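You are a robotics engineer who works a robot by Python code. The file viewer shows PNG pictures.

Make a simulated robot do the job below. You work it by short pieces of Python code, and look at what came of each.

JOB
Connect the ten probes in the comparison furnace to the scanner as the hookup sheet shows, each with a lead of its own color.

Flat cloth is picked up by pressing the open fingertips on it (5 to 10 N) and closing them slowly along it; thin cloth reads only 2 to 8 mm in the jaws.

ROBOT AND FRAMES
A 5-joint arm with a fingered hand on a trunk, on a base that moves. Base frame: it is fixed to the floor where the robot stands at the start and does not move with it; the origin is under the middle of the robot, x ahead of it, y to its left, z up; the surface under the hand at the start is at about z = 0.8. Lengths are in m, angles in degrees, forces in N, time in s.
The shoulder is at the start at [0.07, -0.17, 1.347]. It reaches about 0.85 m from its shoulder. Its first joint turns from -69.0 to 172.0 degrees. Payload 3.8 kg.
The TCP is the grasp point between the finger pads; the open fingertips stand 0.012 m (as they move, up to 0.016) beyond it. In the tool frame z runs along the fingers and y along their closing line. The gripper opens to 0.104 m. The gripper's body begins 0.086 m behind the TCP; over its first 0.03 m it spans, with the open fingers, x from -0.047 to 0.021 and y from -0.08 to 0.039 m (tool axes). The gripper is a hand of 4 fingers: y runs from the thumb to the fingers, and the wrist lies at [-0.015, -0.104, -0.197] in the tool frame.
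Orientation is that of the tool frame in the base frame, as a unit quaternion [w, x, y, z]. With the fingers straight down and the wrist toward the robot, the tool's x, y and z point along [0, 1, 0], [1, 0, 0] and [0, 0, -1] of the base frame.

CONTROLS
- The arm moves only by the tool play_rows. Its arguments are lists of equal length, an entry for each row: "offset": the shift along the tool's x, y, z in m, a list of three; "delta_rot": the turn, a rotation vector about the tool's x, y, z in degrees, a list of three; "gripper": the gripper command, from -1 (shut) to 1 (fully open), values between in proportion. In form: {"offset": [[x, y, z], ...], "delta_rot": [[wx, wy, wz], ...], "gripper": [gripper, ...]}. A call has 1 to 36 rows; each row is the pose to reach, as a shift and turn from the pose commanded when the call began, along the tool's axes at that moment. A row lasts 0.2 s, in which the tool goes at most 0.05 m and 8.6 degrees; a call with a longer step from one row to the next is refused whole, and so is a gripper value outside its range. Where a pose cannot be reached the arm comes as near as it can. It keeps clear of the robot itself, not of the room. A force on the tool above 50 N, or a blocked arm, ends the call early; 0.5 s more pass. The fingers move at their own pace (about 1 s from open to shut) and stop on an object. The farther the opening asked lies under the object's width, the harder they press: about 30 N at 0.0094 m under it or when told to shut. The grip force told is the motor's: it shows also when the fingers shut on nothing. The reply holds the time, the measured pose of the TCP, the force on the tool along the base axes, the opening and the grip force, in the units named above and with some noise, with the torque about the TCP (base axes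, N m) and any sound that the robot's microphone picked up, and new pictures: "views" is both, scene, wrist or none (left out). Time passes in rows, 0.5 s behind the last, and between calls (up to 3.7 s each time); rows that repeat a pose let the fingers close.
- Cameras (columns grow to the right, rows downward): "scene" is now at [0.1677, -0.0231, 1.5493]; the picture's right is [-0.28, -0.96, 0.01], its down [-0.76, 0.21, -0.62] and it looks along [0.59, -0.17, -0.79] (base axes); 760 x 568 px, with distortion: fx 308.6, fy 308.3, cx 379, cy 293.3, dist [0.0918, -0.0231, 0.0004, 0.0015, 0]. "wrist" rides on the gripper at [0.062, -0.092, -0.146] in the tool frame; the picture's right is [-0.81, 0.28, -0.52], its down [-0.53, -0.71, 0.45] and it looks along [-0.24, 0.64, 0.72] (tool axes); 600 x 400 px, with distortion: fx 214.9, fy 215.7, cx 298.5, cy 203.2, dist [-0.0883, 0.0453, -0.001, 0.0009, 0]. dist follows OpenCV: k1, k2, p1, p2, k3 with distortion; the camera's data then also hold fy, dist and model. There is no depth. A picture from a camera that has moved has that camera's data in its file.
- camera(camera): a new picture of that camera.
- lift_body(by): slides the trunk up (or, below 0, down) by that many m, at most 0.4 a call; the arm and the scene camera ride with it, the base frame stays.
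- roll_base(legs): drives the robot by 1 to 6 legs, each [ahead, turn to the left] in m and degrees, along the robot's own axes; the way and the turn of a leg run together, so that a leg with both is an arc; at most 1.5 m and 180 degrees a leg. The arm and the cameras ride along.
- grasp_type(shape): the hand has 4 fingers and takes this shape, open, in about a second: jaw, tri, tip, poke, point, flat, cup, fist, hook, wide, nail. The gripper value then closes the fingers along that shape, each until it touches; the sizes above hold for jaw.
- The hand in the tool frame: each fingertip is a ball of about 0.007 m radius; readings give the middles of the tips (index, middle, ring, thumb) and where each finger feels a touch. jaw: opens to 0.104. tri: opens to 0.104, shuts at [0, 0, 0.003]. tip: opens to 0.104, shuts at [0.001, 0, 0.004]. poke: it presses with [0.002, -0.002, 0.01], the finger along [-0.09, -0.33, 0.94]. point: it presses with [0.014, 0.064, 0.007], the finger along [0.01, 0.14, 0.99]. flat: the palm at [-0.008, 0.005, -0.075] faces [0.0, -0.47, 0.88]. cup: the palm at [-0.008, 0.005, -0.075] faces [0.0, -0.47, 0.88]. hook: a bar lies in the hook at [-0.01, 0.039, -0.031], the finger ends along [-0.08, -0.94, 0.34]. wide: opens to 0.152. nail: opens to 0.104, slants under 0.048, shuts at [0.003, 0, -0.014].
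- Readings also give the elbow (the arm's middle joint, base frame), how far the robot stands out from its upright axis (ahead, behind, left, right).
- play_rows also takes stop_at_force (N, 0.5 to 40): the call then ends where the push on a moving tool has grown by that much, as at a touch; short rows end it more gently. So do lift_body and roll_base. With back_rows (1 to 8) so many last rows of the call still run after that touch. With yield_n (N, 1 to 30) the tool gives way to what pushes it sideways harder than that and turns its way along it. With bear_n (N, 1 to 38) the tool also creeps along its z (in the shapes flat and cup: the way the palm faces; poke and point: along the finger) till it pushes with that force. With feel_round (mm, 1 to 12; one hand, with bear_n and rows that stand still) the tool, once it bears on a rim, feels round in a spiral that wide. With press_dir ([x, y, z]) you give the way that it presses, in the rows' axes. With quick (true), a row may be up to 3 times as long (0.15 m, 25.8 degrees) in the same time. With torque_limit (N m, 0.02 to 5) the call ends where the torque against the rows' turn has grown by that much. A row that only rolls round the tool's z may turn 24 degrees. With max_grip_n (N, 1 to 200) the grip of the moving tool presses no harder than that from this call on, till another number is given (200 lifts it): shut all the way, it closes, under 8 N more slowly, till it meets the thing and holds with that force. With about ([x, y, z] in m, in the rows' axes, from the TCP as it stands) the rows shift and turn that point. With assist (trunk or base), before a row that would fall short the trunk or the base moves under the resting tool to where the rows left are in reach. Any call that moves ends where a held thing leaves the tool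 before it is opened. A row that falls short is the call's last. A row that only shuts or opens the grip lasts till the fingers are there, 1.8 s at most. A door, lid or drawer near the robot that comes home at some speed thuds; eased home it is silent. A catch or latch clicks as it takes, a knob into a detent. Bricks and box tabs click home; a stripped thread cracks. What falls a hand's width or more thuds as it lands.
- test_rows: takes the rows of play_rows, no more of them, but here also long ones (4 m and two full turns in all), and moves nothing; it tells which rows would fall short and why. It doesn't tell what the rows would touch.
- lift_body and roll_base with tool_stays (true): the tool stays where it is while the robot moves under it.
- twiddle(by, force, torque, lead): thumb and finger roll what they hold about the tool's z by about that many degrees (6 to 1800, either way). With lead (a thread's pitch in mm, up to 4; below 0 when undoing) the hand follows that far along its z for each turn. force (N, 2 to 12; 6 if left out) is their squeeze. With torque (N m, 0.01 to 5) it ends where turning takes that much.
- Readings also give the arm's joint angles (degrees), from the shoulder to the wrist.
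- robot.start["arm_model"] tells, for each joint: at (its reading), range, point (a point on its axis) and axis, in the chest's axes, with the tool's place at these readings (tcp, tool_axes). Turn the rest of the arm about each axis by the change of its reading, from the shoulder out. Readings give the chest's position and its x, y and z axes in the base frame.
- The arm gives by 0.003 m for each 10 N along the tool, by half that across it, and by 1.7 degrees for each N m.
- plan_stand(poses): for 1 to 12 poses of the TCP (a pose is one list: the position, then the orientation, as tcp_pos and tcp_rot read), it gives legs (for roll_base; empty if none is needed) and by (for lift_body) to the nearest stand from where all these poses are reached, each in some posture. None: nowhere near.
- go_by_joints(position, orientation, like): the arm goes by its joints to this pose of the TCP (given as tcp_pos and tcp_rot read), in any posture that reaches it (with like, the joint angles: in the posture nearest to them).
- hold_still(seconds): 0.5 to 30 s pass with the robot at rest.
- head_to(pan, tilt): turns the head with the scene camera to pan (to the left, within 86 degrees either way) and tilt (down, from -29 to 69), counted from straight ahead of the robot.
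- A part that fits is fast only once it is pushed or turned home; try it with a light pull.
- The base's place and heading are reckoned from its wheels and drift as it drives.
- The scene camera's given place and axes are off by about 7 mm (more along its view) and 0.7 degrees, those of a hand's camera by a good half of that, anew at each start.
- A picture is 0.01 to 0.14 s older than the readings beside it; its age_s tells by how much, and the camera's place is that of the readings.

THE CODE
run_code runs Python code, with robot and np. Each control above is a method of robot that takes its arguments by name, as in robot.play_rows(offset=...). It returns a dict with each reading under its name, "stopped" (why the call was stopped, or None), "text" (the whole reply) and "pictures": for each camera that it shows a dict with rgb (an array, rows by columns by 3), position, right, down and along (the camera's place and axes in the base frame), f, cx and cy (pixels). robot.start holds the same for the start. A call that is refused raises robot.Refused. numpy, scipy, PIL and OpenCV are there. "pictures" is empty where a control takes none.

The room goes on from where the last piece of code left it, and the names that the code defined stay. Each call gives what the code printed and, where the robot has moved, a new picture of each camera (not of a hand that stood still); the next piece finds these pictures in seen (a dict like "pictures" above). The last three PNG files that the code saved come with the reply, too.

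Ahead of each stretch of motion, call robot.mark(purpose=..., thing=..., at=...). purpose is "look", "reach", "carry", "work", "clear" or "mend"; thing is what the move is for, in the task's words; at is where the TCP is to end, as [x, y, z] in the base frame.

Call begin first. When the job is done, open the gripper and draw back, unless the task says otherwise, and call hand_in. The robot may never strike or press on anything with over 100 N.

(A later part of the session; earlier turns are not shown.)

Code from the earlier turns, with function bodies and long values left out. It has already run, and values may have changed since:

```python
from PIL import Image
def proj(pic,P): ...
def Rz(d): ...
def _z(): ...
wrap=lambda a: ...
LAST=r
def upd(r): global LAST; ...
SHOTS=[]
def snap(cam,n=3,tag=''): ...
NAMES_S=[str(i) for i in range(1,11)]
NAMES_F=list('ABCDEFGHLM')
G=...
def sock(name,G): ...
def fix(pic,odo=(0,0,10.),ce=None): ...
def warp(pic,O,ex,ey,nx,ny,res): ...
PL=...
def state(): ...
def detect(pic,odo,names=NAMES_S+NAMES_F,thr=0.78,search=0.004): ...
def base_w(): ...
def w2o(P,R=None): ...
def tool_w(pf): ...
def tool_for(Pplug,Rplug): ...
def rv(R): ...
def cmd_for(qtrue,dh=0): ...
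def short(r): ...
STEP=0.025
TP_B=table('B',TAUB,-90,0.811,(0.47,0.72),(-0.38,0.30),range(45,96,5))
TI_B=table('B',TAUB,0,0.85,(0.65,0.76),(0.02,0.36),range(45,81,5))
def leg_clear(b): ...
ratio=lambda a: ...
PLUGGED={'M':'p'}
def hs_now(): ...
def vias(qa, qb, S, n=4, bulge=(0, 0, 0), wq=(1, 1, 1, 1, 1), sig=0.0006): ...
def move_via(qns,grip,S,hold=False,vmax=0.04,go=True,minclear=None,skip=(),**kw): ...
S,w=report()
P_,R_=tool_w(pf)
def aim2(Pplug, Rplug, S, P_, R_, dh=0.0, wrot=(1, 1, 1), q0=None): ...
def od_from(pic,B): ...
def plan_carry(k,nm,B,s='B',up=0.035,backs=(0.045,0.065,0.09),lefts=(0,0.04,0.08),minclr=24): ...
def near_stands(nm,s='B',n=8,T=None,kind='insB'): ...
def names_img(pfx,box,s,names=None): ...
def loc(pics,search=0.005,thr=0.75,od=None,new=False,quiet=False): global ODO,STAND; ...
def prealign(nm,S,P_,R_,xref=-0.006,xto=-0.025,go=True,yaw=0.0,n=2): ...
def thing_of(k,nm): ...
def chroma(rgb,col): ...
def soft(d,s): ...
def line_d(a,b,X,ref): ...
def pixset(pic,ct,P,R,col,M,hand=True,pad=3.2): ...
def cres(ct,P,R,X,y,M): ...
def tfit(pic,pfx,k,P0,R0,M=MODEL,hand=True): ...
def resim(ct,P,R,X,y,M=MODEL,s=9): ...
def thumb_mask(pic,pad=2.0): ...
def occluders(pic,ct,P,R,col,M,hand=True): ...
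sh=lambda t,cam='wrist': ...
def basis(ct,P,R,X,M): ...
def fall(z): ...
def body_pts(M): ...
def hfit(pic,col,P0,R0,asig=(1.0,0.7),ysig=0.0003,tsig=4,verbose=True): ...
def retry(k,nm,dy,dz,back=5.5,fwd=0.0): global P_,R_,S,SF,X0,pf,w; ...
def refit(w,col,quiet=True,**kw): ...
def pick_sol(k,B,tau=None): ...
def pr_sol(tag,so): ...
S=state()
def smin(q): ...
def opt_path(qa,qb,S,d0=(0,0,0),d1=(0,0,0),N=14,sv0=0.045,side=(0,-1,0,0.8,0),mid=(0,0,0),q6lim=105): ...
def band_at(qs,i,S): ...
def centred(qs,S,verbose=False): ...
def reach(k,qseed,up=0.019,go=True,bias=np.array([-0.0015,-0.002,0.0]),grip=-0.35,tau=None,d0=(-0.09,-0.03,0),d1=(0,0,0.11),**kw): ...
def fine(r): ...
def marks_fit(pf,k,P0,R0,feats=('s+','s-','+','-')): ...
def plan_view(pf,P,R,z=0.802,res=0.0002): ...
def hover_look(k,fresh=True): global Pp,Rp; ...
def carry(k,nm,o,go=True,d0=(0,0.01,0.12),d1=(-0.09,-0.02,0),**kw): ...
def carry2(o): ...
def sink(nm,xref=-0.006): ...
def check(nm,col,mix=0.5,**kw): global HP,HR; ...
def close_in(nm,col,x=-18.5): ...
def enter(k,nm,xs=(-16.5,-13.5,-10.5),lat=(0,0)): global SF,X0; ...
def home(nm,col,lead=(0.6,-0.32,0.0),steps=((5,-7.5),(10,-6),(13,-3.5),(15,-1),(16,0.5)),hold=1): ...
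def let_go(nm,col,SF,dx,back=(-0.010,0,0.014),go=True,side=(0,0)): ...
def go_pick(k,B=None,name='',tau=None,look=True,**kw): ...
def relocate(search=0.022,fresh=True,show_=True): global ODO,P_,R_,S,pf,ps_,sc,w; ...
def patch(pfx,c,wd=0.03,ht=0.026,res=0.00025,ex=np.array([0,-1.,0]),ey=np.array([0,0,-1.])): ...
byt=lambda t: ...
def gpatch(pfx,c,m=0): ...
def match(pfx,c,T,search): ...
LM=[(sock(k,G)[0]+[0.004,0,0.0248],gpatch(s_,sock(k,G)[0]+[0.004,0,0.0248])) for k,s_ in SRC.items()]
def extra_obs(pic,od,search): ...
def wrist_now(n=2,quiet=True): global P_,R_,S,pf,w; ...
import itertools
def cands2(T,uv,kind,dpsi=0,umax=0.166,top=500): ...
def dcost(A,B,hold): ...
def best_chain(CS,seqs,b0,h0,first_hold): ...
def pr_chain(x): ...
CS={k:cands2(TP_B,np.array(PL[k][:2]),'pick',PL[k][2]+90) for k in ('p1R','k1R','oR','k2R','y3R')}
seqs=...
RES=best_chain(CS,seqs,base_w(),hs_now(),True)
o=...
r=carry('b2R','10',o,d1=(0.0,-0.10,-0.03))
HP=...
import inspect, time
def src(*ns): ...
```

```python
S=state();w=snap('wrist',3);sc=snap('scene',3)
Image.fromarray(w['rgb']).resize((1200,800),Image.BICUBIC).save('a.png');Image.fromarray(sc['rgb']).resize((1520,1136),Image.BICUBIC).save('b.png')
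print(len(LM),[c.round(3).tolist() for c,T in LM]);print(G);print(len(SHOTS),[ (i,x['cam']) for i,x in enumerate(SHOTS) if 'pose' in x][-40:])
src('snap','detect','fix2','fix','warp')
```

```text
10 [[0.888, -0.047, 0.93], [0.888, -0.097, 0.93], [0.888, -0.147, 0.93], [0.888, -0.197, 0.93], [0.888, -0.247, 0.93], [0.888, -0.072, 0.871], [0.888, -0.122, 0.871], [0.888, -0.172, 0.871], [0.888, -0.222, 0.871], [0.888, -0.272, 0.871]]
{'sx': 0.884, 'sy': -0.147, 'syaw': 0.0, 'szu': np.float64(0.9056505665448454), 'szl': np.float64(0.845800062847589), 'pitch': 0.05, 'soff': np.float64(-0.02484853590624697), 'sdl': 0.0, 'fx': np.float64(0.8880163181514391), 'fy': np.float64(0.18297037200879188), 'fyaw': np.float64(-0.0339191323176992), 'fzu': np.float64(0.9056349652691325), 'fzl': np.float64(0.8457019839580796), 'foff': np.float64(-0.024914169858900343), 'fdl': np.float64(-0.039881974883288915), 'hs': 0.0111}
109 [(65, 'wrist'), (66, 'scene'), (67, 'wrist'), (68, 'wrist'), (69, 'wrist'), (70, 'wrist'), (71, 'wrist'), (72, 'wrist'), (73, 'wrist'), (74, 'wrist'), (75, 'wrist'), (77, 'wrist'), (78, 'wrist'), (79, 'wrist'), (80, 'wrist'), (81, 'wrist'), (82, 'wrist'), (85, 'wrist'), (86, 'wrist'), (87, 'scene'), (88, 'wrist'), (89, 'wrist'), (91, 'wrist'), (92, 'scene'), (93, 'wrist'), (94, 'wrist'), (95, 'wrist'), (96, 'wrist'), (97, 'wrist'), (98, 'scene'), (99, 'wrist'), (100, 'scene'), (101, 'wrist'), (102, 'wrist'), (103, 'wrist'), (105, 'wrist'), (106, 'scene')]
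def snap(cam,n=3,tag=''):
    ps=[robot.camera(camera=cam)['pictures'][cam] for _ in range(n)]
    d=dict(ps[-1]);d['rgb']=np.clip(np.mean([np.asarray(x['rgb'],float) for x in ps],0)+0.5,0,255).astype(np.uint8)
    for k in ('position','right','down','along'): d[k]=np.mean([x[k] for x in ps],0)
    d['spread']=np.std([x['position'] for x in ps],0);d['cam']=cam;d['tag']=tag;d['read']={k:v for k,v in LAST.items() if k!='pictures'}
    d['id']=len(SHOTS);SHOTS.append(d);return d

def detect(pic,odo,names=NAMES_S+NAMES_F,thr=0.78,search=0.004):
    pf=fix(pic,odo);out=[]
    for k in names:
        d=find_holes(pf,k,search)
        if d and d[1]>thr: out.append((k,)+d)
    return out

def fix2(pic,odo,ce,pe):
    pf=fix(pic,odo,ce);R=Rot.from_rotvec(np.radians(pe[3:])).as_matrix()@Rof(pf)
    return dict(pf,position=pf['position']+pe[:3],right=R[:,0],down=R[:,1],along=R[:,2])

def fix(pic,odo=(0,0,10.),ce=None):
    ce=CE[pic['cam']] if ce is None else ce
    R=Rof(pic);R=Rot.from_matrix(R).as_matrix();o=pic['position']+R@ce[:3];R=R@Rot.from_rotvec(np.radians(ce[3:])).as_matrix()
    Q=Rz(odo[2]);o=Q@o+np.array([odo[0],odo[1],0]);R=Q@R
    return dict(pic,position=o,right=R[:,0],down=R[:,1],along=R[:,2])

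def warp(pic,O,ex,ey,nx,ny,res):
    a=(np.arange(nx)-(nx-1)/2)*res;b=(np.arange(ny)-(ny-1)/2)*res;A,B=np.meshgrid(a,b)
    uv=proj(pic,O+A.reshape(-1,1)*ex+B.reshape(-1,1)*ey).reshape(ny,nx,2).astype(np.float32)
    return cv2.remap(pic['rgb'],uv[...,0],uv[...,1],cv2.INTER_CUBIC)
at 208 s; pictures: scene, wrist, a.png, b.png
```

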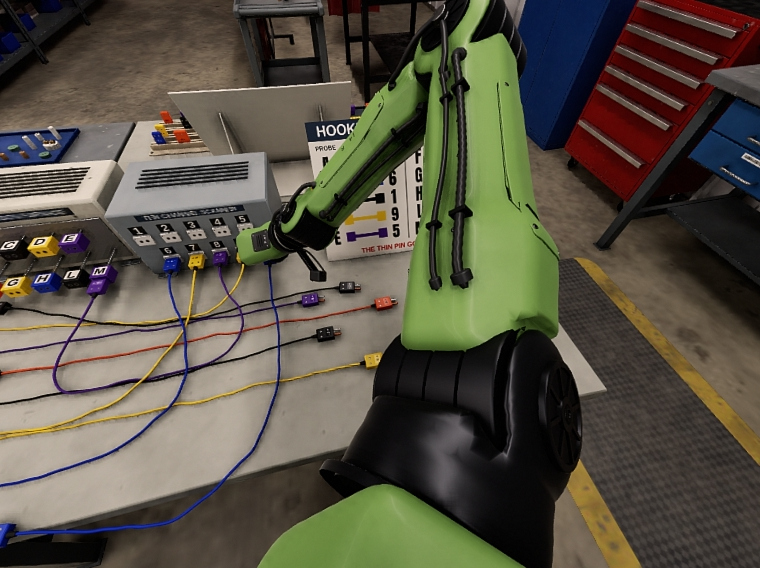

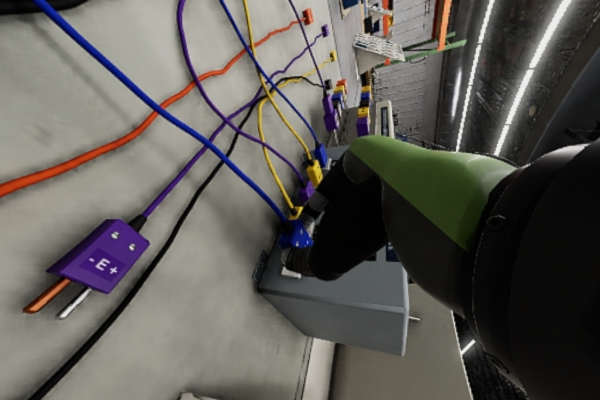

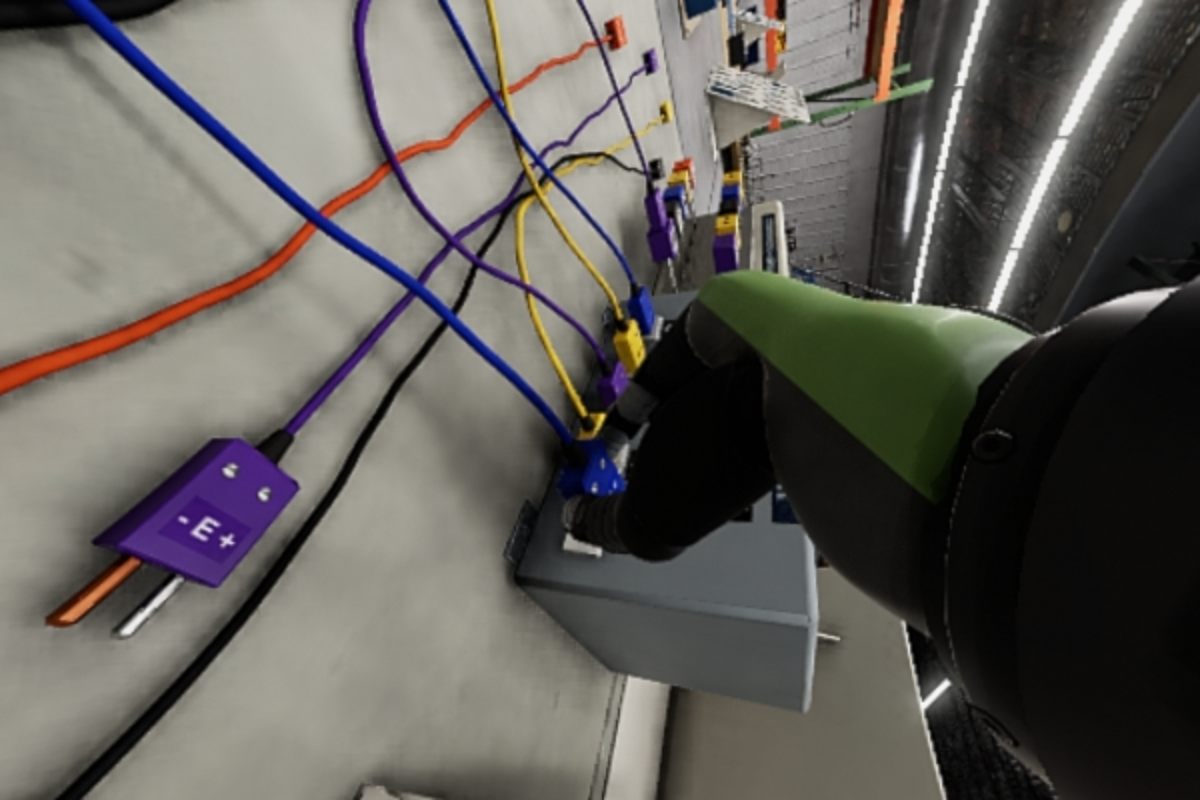

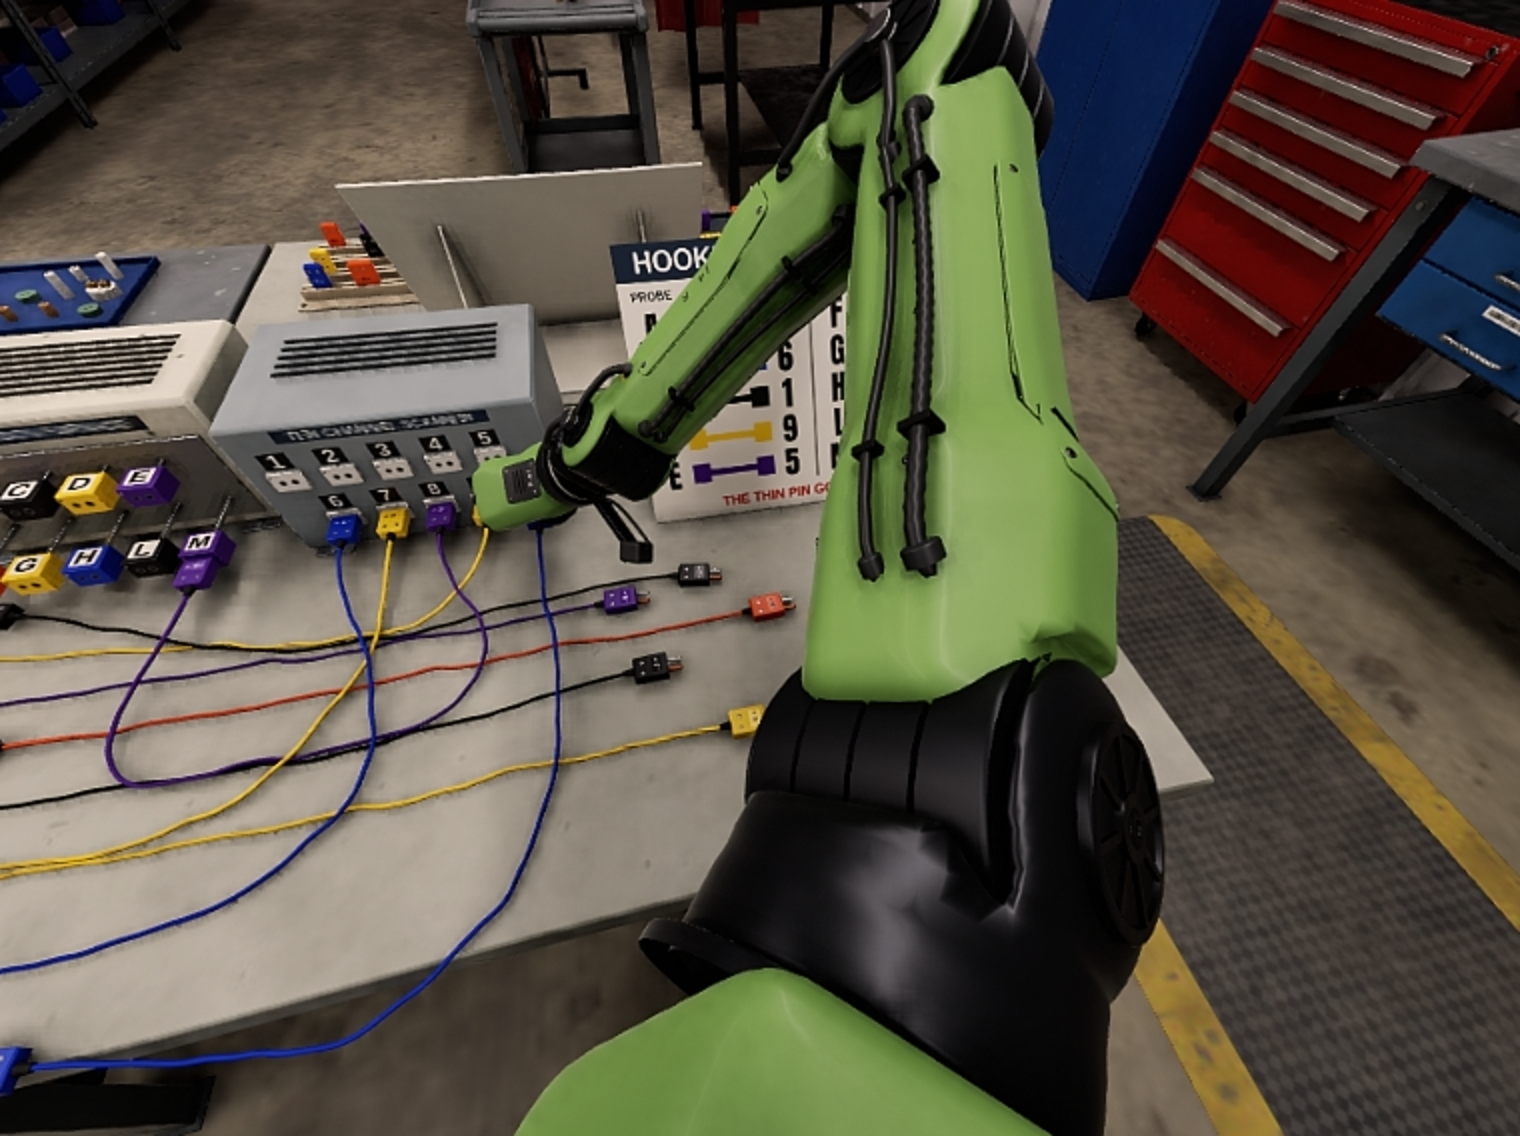

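```python
ps_,=loc([sc])
def bp(pfx,uv,z=0.8065):
    from scipy.optimize import least_squares as ls
    s=ls(lambda x:proj(pfx,[x[0],x[1],z])-np.array(uv),[0.6,0.0]);return s.x
for uv in [(0,535),(13,532),(7,535),(90,528),(170,522),(215,487),(255,445),(275,380)]: print(uv,bp(ps_,uv).round(3))
for uv in [(0,541),(100,513),(200,488),(330,454)]: print('edge',uv,bp(ps_,uv,0.8).round(3))
print(PL)
Image.fromarray(sc['rgb'][440:568,0:280]).resize((1400,640),Image.BICUBIC).save('a.png')
```

```text
loc ['1,2,3,4,5,D,E,G,H,********'] rms 0.08 pe [[-0.0, -0.0, 0.2, -0.0, 0.0, -0.0]] base [ 0.141 -0.41  49.809]
(0, 535) [0.422 0.08 ]
(13, 532) [0.422 0.064]
(7, 535) [0.42  0.071]
(90, 528) [ 0.402 -0.035]
(170, 522) [ 0.383 -0.139]
(215, 487) [ 0.41  -0.194]
(255, 445) [ 0.455 -0.249]
(275, 380) [ 0.559 -0.28 ]
edge (0, 541) [0.416 0.083]
edge (100, 513) [ 0.419 -0.038]
edge (200, 488) [ 0.416 -0.17 ]
edge (330, 454) [ 0.415 -0.365]
{'k1L': (0.85, 0.272, 89), 'y1L': (0.81, 0.42, 89), 'p1L': (0.737, 0.379, 89), 'oL': (0.687, 0.221, 89), 'p2L': (0.652, 0.024, 88), 'k2L': (0.623, 0.355, 89), 'y2L': (0.594, 0.45, 89), 'y3L': (0.572, 0.268, 89), 'b1L': (0.486, 0.287, 89), 'b2L': (0.46, 0.113, 89), 'y1R': (np.float64(0.8095532240985849), np.float64(-0.31304464174371216), np.float64(-90.317109097625)), 'k1R': (0.751, -0.438, -92), 'p1R': (np.float64(0.7348467994020544), np.float64(-0.3563881093688545), np.float64(-90.13552127128348)), 'oR': (0.687, -0.511, -88), 'p2R': (np.float64(0.660191042023858), np.float64(-0.46484683458843007), np.float64(-94.20036008108231)), 'k2R': (0.636, -0.375, -89), 'y2R': (np.float64(0.6007959829962961), np.float64(-0.28381724915135237), np.float64(-89.59005888933868)), 'y3R': (np.float64(0.5543722859200555), np.float64(-0.4651437330629352), np.float64(-89.39880062747895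)), 'b1R': (np.float64(0.5108341321108756), np.float64(-0.4468666857403652), np.float64(-87.0388424885499)), 'b2R': (np.float64(0.46162698868895957), np.float64(-0.6205127315795277), np.float64(-88.89897058540399))}
at 208 s; pictures: a.png
```

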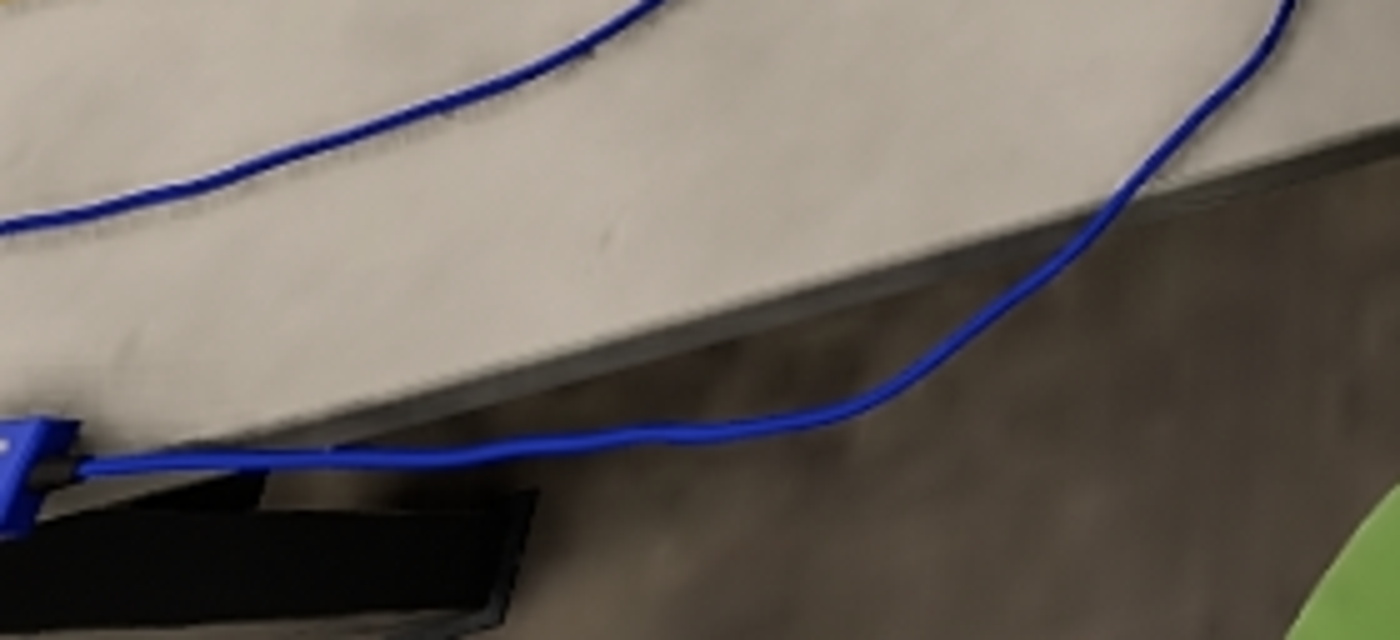

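```python
robot.mark(purpose='look',thing='blue lead, its loose plug at the table edge',at=list(LAST['tcp_pos']))
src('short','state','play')
```

```text
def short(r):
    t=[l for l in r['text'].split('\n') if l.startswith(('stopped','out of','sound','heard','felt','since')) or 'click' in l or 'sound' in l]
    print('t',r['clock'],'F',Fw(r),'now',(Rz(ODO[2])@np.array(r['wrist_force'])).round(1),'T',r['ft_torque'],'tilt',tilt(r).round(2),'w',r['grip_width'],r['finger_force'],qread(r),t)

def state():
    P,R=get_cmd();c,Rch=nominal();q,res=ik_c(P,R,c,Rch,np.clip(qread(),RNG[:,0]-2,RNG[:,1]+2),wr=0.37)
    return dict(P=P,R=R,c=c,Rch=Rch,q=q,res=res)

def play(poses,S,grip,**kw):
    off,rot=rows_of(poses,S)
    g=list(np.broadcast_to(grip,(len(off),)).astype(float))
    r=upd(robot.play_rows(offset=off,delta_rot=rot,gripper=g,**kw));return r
at 208 s; pictures: none, as the robot has not moved
```

```python
r=upd(robot.head_to(pan=-30,tilt=56));short(r)
sc2=snap('scene',3);ps2,=loc([sc2])
Image.fromarray(sc2['rgb']).resize((1520,1136),Image.BICUBIC).save('b.png')
im=warp(ps2,np.array([0.45,0.02,0.8065]),np.array([0,-1.,0]),np.array([-1.,0,0]),1200,600,0.0004);Image.fromarray(im).save('a.png')
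```

```text
t 209.7 F [ 0.2  0.7 -0.5] now [ 0.2  0.7 -0.5] T [-0.02, -0.02, -0.04] tilt [2.24 0.01] w 0.0215 13.3 [-38.6 116.9 119.3 -30.3  62.7] []
loc ['1,2,3,4,5,A,D,E,F,G,********'] rms 0.07 pe [[0.2, -0.0, 0.2, -0.0, -0.0, 0.0]] base [ 0.141 -0.41  49.85 ]
at 210 s; pictures: scene, wrist, b.png, a.png
```

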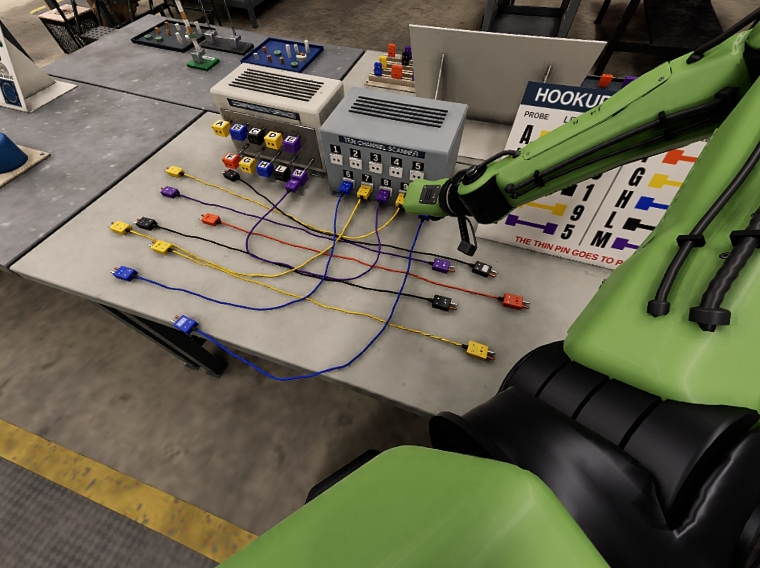

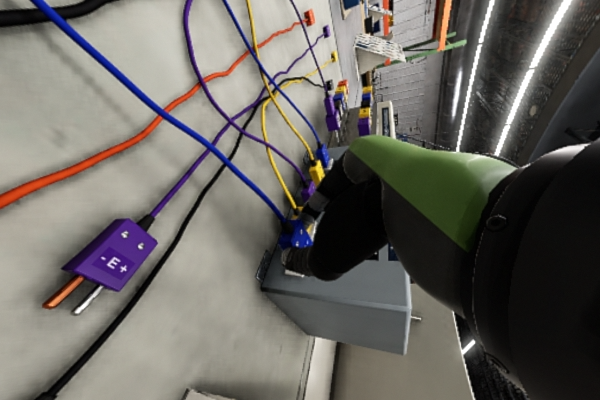

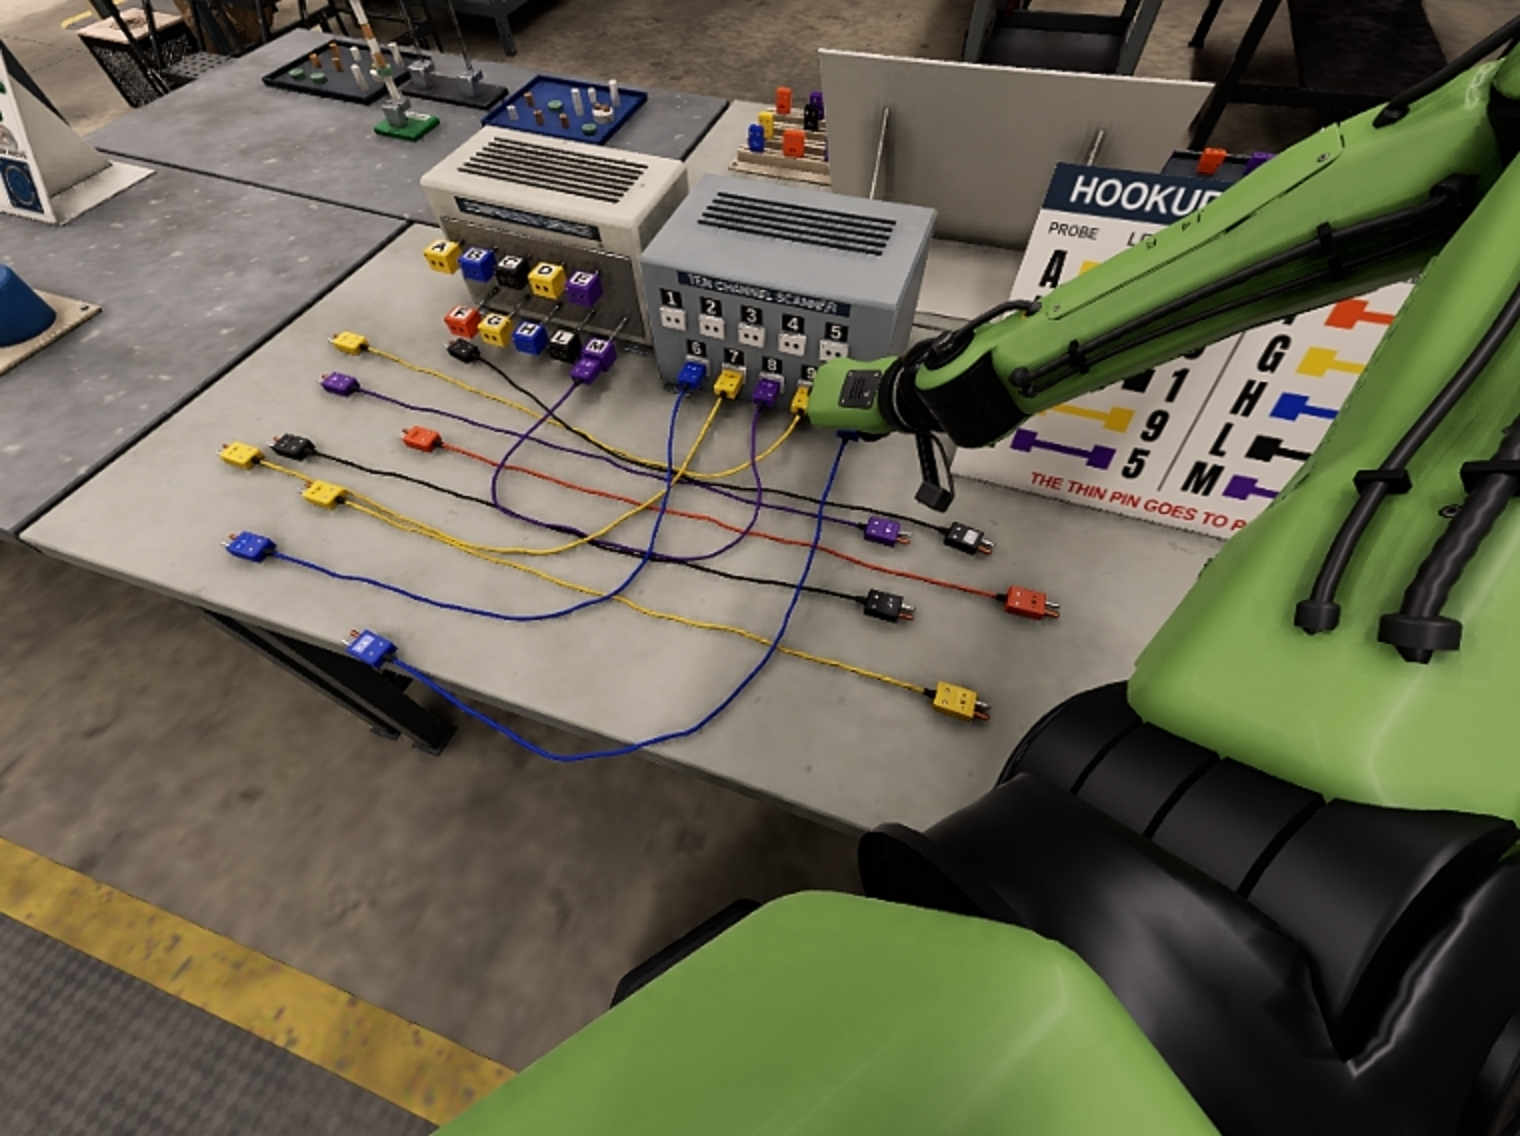

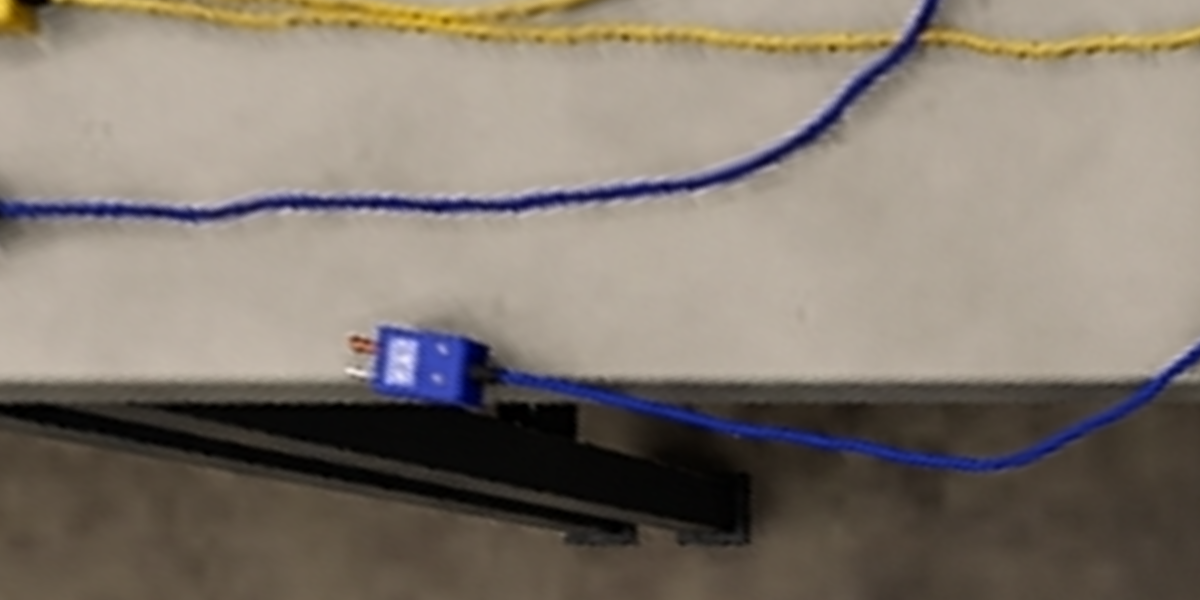

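```python
for i,x in enumerate(SHOTS):
    if 'pose' in x and i>40:
        od=x.get('od')
        if od is None: continue
        if x['cam']=='scene': print(i,'scene',od.round(4),x['read']['clock']);continue
        a=fix(x,od);b=dict(x,**x['pose']);Pa,Ra=tool_w(a);Pb,Rb_=tool_w(b)
        print(i,x['read']['clock'],'tool',Pb.round(3),'seen-raw',((Pb-Pa)*1e3).round(1),np.degrees(rv(Rb_@Ra.T)).round(2),'od',od.round(4))
```

```text
65 122.2 tool [ 0.826 -0.072  0.888] seen-raw [0.7 0.2 1.5] [ 0.13 -0.01 -0.02] od [ 0.0044  0.0091 12.6049]
66 scene [ 0.0044  0.0091 12.6049] 122.2
67 124.8 tool [ 0.839 -0.124  0.852] seen-raw [ 0.4  2.3 -0.3] [ 0.08 -0.01  0.01] od [ 0.0045  0.0098 12.627 ]
68 126.1 tool [ 0.85  -0.12   0.851] seen-raw [0.5 0.4 1.8] [ 0.17 -0.04 -0.08] od [ 0.0047  0.0104 12.5956]
69 126.1 tool [ 0.85  -0.12   0.851] seen-raw [0.4 0.3 1.8] [ 0.17 -0.05 -0.06] od [ 0.0048  0.0107 12.5736]
70 127.6 tool [ 0.853 -0.123  0.852] seen-raw [0.1 0.3 1.5] [ 0.25 -0.03  0.01] od [ 0.0048  0.0105 12.5561]
71 129.1 tool [ 0.866 -0.125  0.851] seen-raw [-0.3  1.6  0.4] [ 0.17 -0.01  0.02] od [ 0.0046  0.0103 12.579 ]
72 131.2 tool [ 0.853 -0.122  0.864] seen-raw [0.2 0.9 0.5] [ 0.18 -0.02 -0.02] od [ 0.0044  0.0102 12.5912]
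73 137.3 tool [ 0.658 -0.46   0.83 ] seen-raw [0. 0. 0.] [0. 0. 0.] od [ 0.0043  0.0103 12.596 ]
74 137.3 tool [ 0.658 -0.46   0.831] seen-raw [0.  0.  1.3] [0. 0. 0.] od [ 0.0043  0.0103 12.596 ]
75 138.2 tool [ 0.658 -0.459  0.814] seen-raw [0.  0.  1.3] [0. 0. 0.] od [ 0.0043  0.0103 12.596 ]
77 143.4 tool [ 0.836 -0.171  0.95 ] seen-raw [-0.3 -0.1  1.4] [ 0.16 -0.05  0.03] od [ 0.0042  0.01   12.6062]
78 145.1 tool [ 0.836 -0.17   0.853] seen-raw [-0.5  1.9  1.1] [ 0.16 -0.02 -0.06] od [ 0.004   0.0105 12.5757]
79 145.8 tool [ 0.842 -0.171  0.851] seen-raw [0.1 1.3 2.6] [ 0.04 -0.05  0.03] od [ 0.0038  0.0105 12.592 ]
80 146.9 tool [ 0.85  -0.17   0.852] seen-raw [ 0.1 -1.1  1.9] [ 0.09 -0.04 -0.11] od [ 0.0035  0.0113 12.5433]
81 148.4 tool [ 0.864 -0.172  0.852] seen-raw [-0.   0.9  1.6] [ 0.14 -0.03  0.01] od [ 0.0035  0.0104 12.5914]
82 150.4 tool [ 0.853 -0.17   0.866] seen-raw [0.5 1.2 1. ] [ 0.15 -0.04 -0.03] od [ 0.0036  0.0107 12.5684]
86 161.1 tool [ 0.505 -0.434  0.829] seen-raw [0. 0. 0.] [0. 0. 0.] od [-0.007   0.0101 13.5767]
87 scene [-0.007   0.0101 13.5767] 161.1
88 161.1 tool [ 0.505 -0.434  0.83 ] seen-raw [0.  0.  1.3] [0. 0. 0.] od [-0.007   0.0101 13.5772]
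89 161.9 tool [ 0.511 -0.443  0.813] seen-raw [0.  0.  1.3] [0. 0. 0.] od [-0.007   0.0101 13.5772]
91 171.2 tool [ 0.828 -0.084  1.059] seen-raw [0.9 0.7 0. ] [ 0.07 -0.03 -0.04] od [-0.0003  0.0107 12.843 ]
92 scene [-0.0003  0.0107 12.843 ] 171.2
93 177.2 tool [ 0.834 -0.067  0.857] seen-raw [-0.   0.   0.9] [ 0.12  0.02 -0.02] od [-0.0003  0.0108 12.8275]
94 177.2 tool [ 0.835 -0.067  0.857] seen-raw [0.1 0.2 0.9] [0.14 0.04 0.01] od [-0.0002  0.0106 12.8433]
95 178.1 tool [ 0.846 -0.071  0.852] seen-raw [ 0.1  0.8 -0.1] [0.19 0.01 0.12] od [-0.0001  0.0099 12.8989]
96 179.0 tool [ 0.851 -0.072  0.853] seen-raw [-0.8  0.5  0.4] [0.1  0.01 0.01] od [-0.0004  0.01   12.9098]
97 180.5 tool [ 0.865 -0.074  0.853] seen-raw [0.4 0.9 1.5] [ 0.18  0.01 -0.01] od [-0.0005  0.0097 12.9363]
98 scene [-0.0009  0.0091 12.9713] 182.7
99 189.7 tool [ 0.461 -0.175  1.083] seen-raw [-0.   0.8  1.4] [ 0.1  -0.09  0.05] od [-0.0132  0.0117 14.006 ]
100 scene [-0.0132  0.0117 14.006 ] 189.7
101 194.4 tool [ 0.456 -0.62   0.836] seen-raw [0.  0.  1.3] [0. 0. 0.] od [-0.0132  0.0117 14.0064]
102 194.4 tool [ 0.456 -0.62   0.836] seen-raw [0.  0.  0.7] [0. 0. 0.] od [-0.0132  0.0117 14.0064]
103 195.3 tool [ 0.462 -0.613  0.812] seen-raw [0.  0.  1.3] [0. 0. 0.] od [-0.0132  0.0117 14.0064]
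105 208.3 tool [ 0.804 -0.291  0.883] seen-raw [0. 0. 0.] [0. 0. 0.] od [-0.0022  0.0092 12.7804]
106 scene [-0.0022  0.0092 12.7804] 208.3
108 scene [-0.0022  0.0092 12.7799] 208.3
109 scene [-0.002   0.0088 12.8082] 209.7
at 210 s; pictures: none, as the robot has not moved
```

```python
for i,x in enumerate(SHOTS[:65]):
    if x['cam']=='wrist' and i>20: print(i,x['read']['clock'],np.round(x['read']['tcp_pos'],3),np.round(x['read']['robot x, y, heading'],3),x.get('tag'))
Image.fromarray(np.hstack([SHOTS[80]['rgb'][150:400,220:460],SHOTS[105]['rgb'][150:400,220:460]])).resize((1440,750),Image.BICUBIC).save('a.png')
```

```text
21 33.7 [ 0.798 -0.12   0.846] [ 0.163  0.256 38.   ] 
22 36.4 [ 0.723 -0.253  0.848] [ 0.208  0.272 22.9  ] 
24 41.3 [ 0.79  -0.109  0.848] [ 0.208  0.272 22.9  ] 
25 42.5 [ 0.809 -0.112  0.851] [ 0.208  0.272 22.9  ] 
26 44.4 [ 0.816 -0.115  0.849] [ 0.208  0.272 23.   ] 
27 46.4 [ 0.819 -0.116  0.849] [ 0.208  0.272 23.   ] 
28 47.1 [ 0.817 -0.116  0.851] [ 0.208  0.272 22.9  ] 
29 48.2 [ 0.82  -0.115  0.852] [ 0.208  0.272 22.9  ] 
30 49.5 [ 0.823 -0.116  0.852] [ 0.208  0.272 22.9  ] 
31 51.2 [ 0.829 -0.115  0.854] [ 0.208  0.272 22.9  ] 
32 52.1 [ 0.825 -0.115  0.852] [ 0.208  0.272 23.   ] 
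33 54.5 [ 0.812 -0.109  0.887] [ 0.208  0.272 22.9  ] 
35 66.3 [ 0.651 -0.494  0.909] [ 0.026 -0.38  54.9  ] 
37 66.3 [ 0.651 -0.494  0.909] [ 0.026 -0.38  54.9  ] 
39 68.1 [ 0.712 -0.489  0.826] [ 0.026 -0.38  54.9  ] 
40 69.0 [ 0.715 -0.492  0.812] [ 0.026 -0.38  55.   ] 
41 69.7 [ 0.716 -0.493  0.812] [ 0.026 -0.38  54.9  ] 
42 70.6 [ 0.715 -0.494  0.814] [ 0.026 -0.38  54.9  ] 
43 74.1 [ 0.699 -0.244  0.98 ] [ 0.026 -0.38  54.9  ] 
44 80.5 [ 0.749 -0.415  0.884] [ 0.025 -0.38  35.3  ] 
46 82.5 [ 0.759 -0.41   0.848] [ 0.026 -0.38  35.3  ] 
47 83.7 [ 0.773 -0.41   0.85 ] [ 0.026 -0.38  35.3  ] 
48 85.2 [ 0.78  -0.413  0.854] [ 0.025 -0.38  35.3  ] 
49 86.3 [ 0.786 -0.413  0.853] [ 0.025 -0.38  35.3  ] 
51 87.4 [ 0.788 -0.412  0.854] [ 0.026 -0.38  35.3  ] 
52 88.6 [ 0.786 -0.417  0.853] [ 0.026 -0.38  35.3  ] 
53 89.6 [ 0.789 -0.419  0.853] [ 0.025 -0.38  35.3  ] 
54 90.7 [ 0.79  -0.422  0.853] [ 0.026 -0.38  35.3  ] 
55 92.7 [ 0.776 -0.412  0.85 ] [ 0.026 -0.38  35.3  ] 
56 94.9 [ 0.779 -0.415  0.852] [ 0.025 -0.38  35.4  ] 
57 95.9 [ 0.781 -0.413  0.849] [ 0.025 -0.38  35.3  ] 
58 97.8 [ 0.77  -0.411  0.862] [ 0.026 -0.38  35.3  ] 
59 104.4 [ 0.392 -0.091  1.07 ] [-0.172 -0.571 78.1  ] 
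61 105.9 [ 0.42  -0.158  1.023] [-0.172 -0.571 78.1  ] 
62 109.9 [ 0.52  -0.426  0.83 ] [-0.172 -0.571 78.1  ] 
63 110.6 [ 0.522 -0.426  0.812] [-0.172 -0.571 78.1  ] 
64 111.7 [ 0.523 -0.425  0.812] [-0.172 -0.571 78.1  ]
at 210 s; pictures: a.png
```

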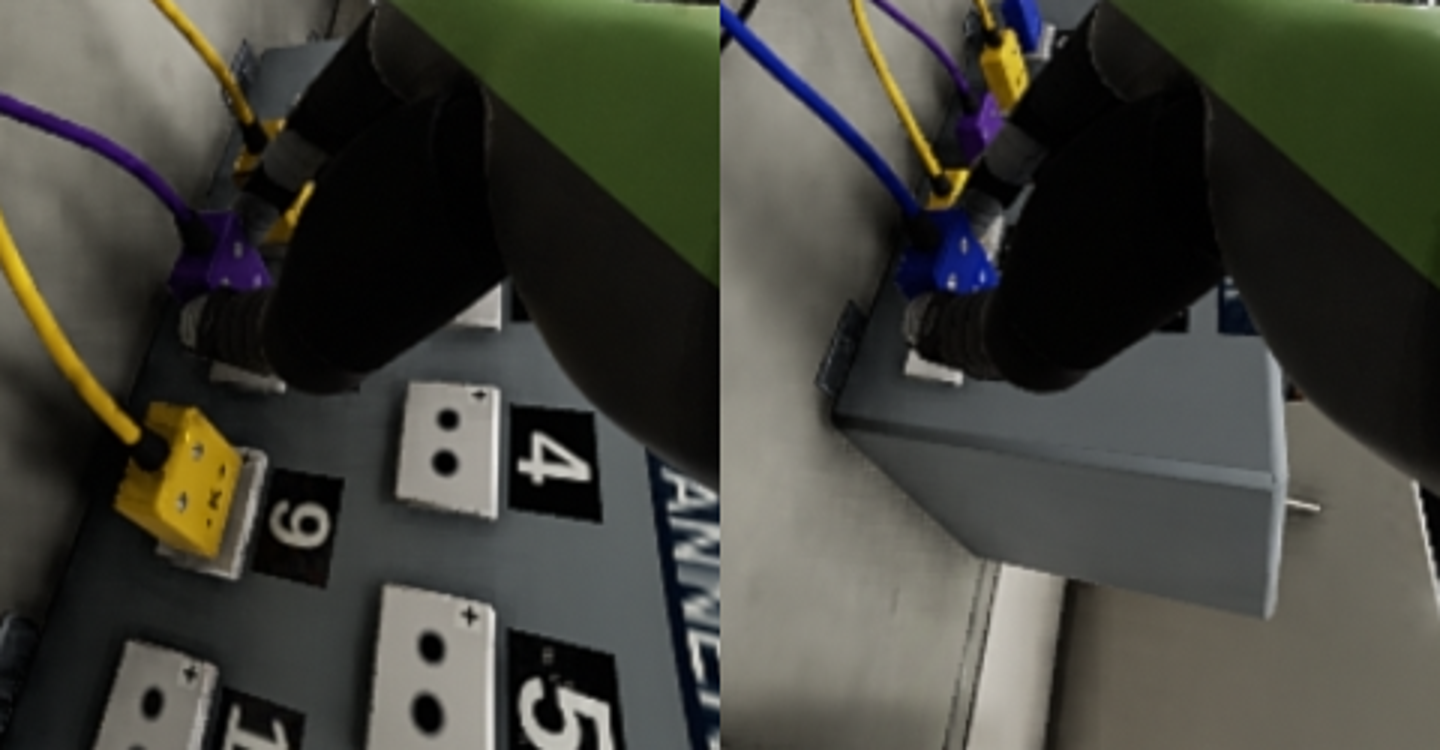

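```python
PB=dict(PLUGGED)
for k in list(PLUGGED):
    if k!='M': PLUGGED.pop(k)
try:
    i0=45;print(SHOTS[i0]['cam'])
    od=od_from(SHOTS[45],(0.075,-0.36,45.3));print(od)
    best=None
    for od in ([0.0044,0.0091,12.6],[0,0,10.0],[0.0,0.005,11.0],[0.0,0.005,12.0],[0,0,10.5],[0,0.01,11.5]):
        D=detect(SHOTS[45],np.array(od),NAMES_S+NAMES_F,0.74,0.015);print(od,[(d[0],round(d[3]*1e3),round(d[4]*1e3)) for d in D])
finally:
    PLUGGED.update(PB)
Image.fromarray(np.hstack([SHOTS[46]['rgb'][150:400,220:460],SHOTS[47]['rgb'][150:400,220:460]])).resize((1440,750),Image.BICUBIC).save('a.png')
```

```text
scene
[-0.0163  0.0099 10.0381]
[0.0044, 0.0091, 12.6] [('1', -2, 2), ('2', -1, 2), ('3', -1, 2), ('6', -2, 2), ('7', -1, 2), ('10', 0, 1), ('D', -4, 3), ('E', -3, 2), ('G', -5, 4), ('H', -5, 4)]
[0, 0, 10.0] [('2', -7, 7), ('3', -6, 8), ('4', -6, 10), ('7', -7, 9), ('8', -6, 10), ('E', -4, 2), ('H', -4, 1)]
[0.0, 0.005, 11.0] []
[0.0, 0.005, 12.0] [('1', 9, 5), ('2', 9, 5), ('3', 10, 6), ('6', 9, 6), ('7', 10, 6), ('10', 12, 7), ('D', 7, 5), ('E', 7, 5), ('H', 6, 6)]
[0, 0, 10.5] [('2', -14, 6), ('3', -14, 7), ('4', -13, 8), ('7', -14, 8), ('8', -13, 9), ('E', -13, 3), ('H', -13, 2)]
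[0, 0.01, 11.5] [('1', 11, 6), ('2', 12, 6), ('3', 12, 6), ('6', 12, 7), ('7', 12, 7), ('10', 14, 9), ('D', 10, 4), ('E', 11, 4), ('H', 9, 5)]
at 210 s; pictures: a.png
```

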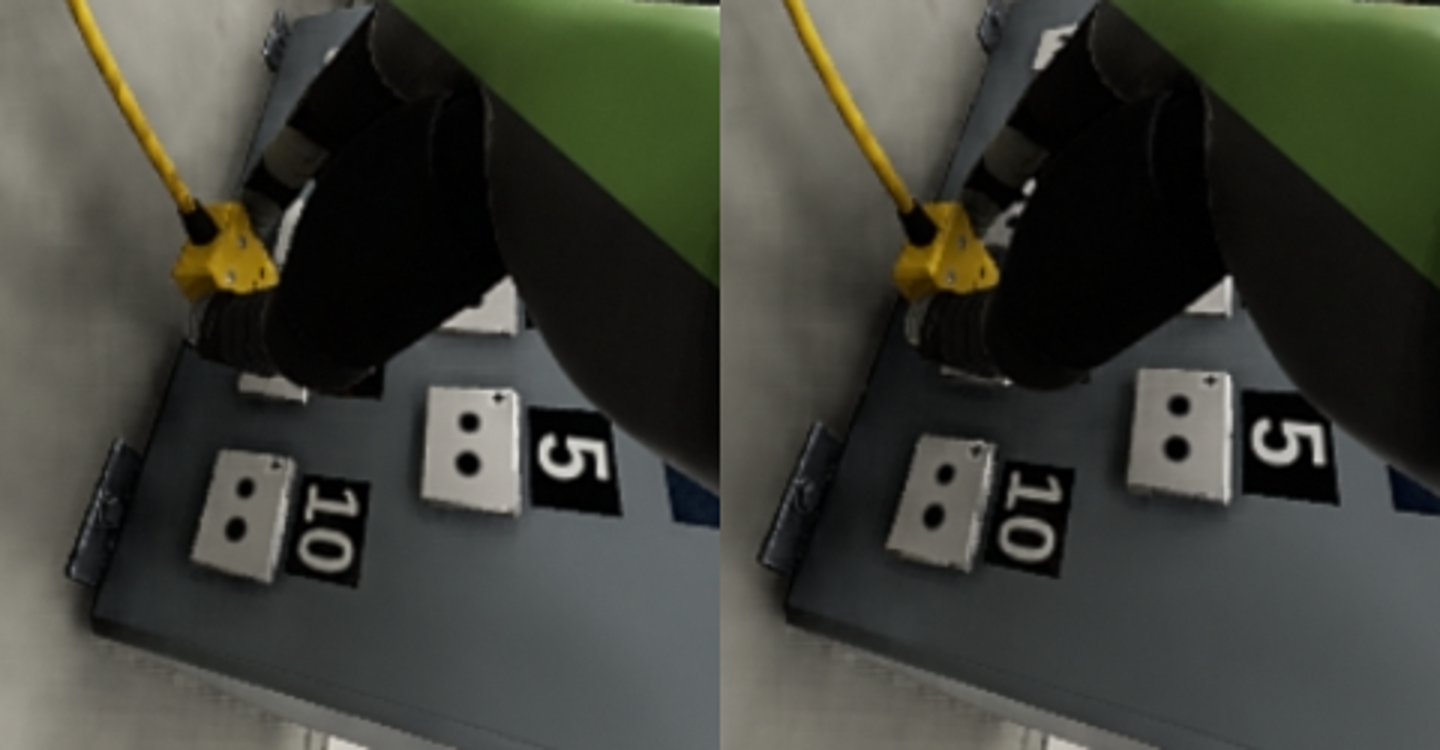

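```python
def edge_view(name='b.png',c=(0.47,0.0)):
    global sc,ps_
    sc=snap('scene',2);ps_,=loc([sc],quiet=True)
    Image.fromarray(warp(ps_,np.array([*c,0.8065]),np.array([0,-1.,0]),np.array([-1.,0,0]),1400,600,0.0005)).save(name)
wrist_now()
nm='10';k='b2R'
robot.mark(purpose='carry',thing='blue lead to scanner channel 10',at=w2o(tool_for(*sock(nm,G))[0]).tolist())
O,Rs=sock(nm,G);q,dh,e=aim2(O+Rs[:,0]*-0.006,Rs,S,P_,R_,None)
q2,_,e2=aim2(O+Rs[:,0]*-0.027,Rs,S,P_,R_,dh,q0=q)
qn,ep,_=cmd_for(q2,dh);print(dh,ep,S['q'].round(),qn.round())
V=(vias(S['q'],qn,S,2,(-0.004,0,0)) if abs(qn-S['q']).max()>8 else [])+[qn]
r=move_via(V,-1,S,hold=True,go=True,minclear=3,vmax=0.02)
edge_view()
```

```text
-0.06061197486450959 0.0007138399562454932 [-38. 110. 113. -23.  57.] [-38. 118. 106. -14.  65.]
path rows 5 offset [5, 4, 2, 0, 0] min ratio 0.11 centres [2.0, 1.6, 1.6] clear [('scanner', 12, 16, 4), ('plug9', 45, 0, 1), ('sheet', 55, 12, 4)] 
t 211.5 F [ 0.1 -0.3  0.6] now [ 0.1 -0.3  0.6] T [0.02, 0.02, 0.0] tilt [2.23 0.02] w 0.0215 13.3 [-37.8 123.8 112.  -21.1  69.7] []
at 212 s; pictures: scene, wrist, b.png
```

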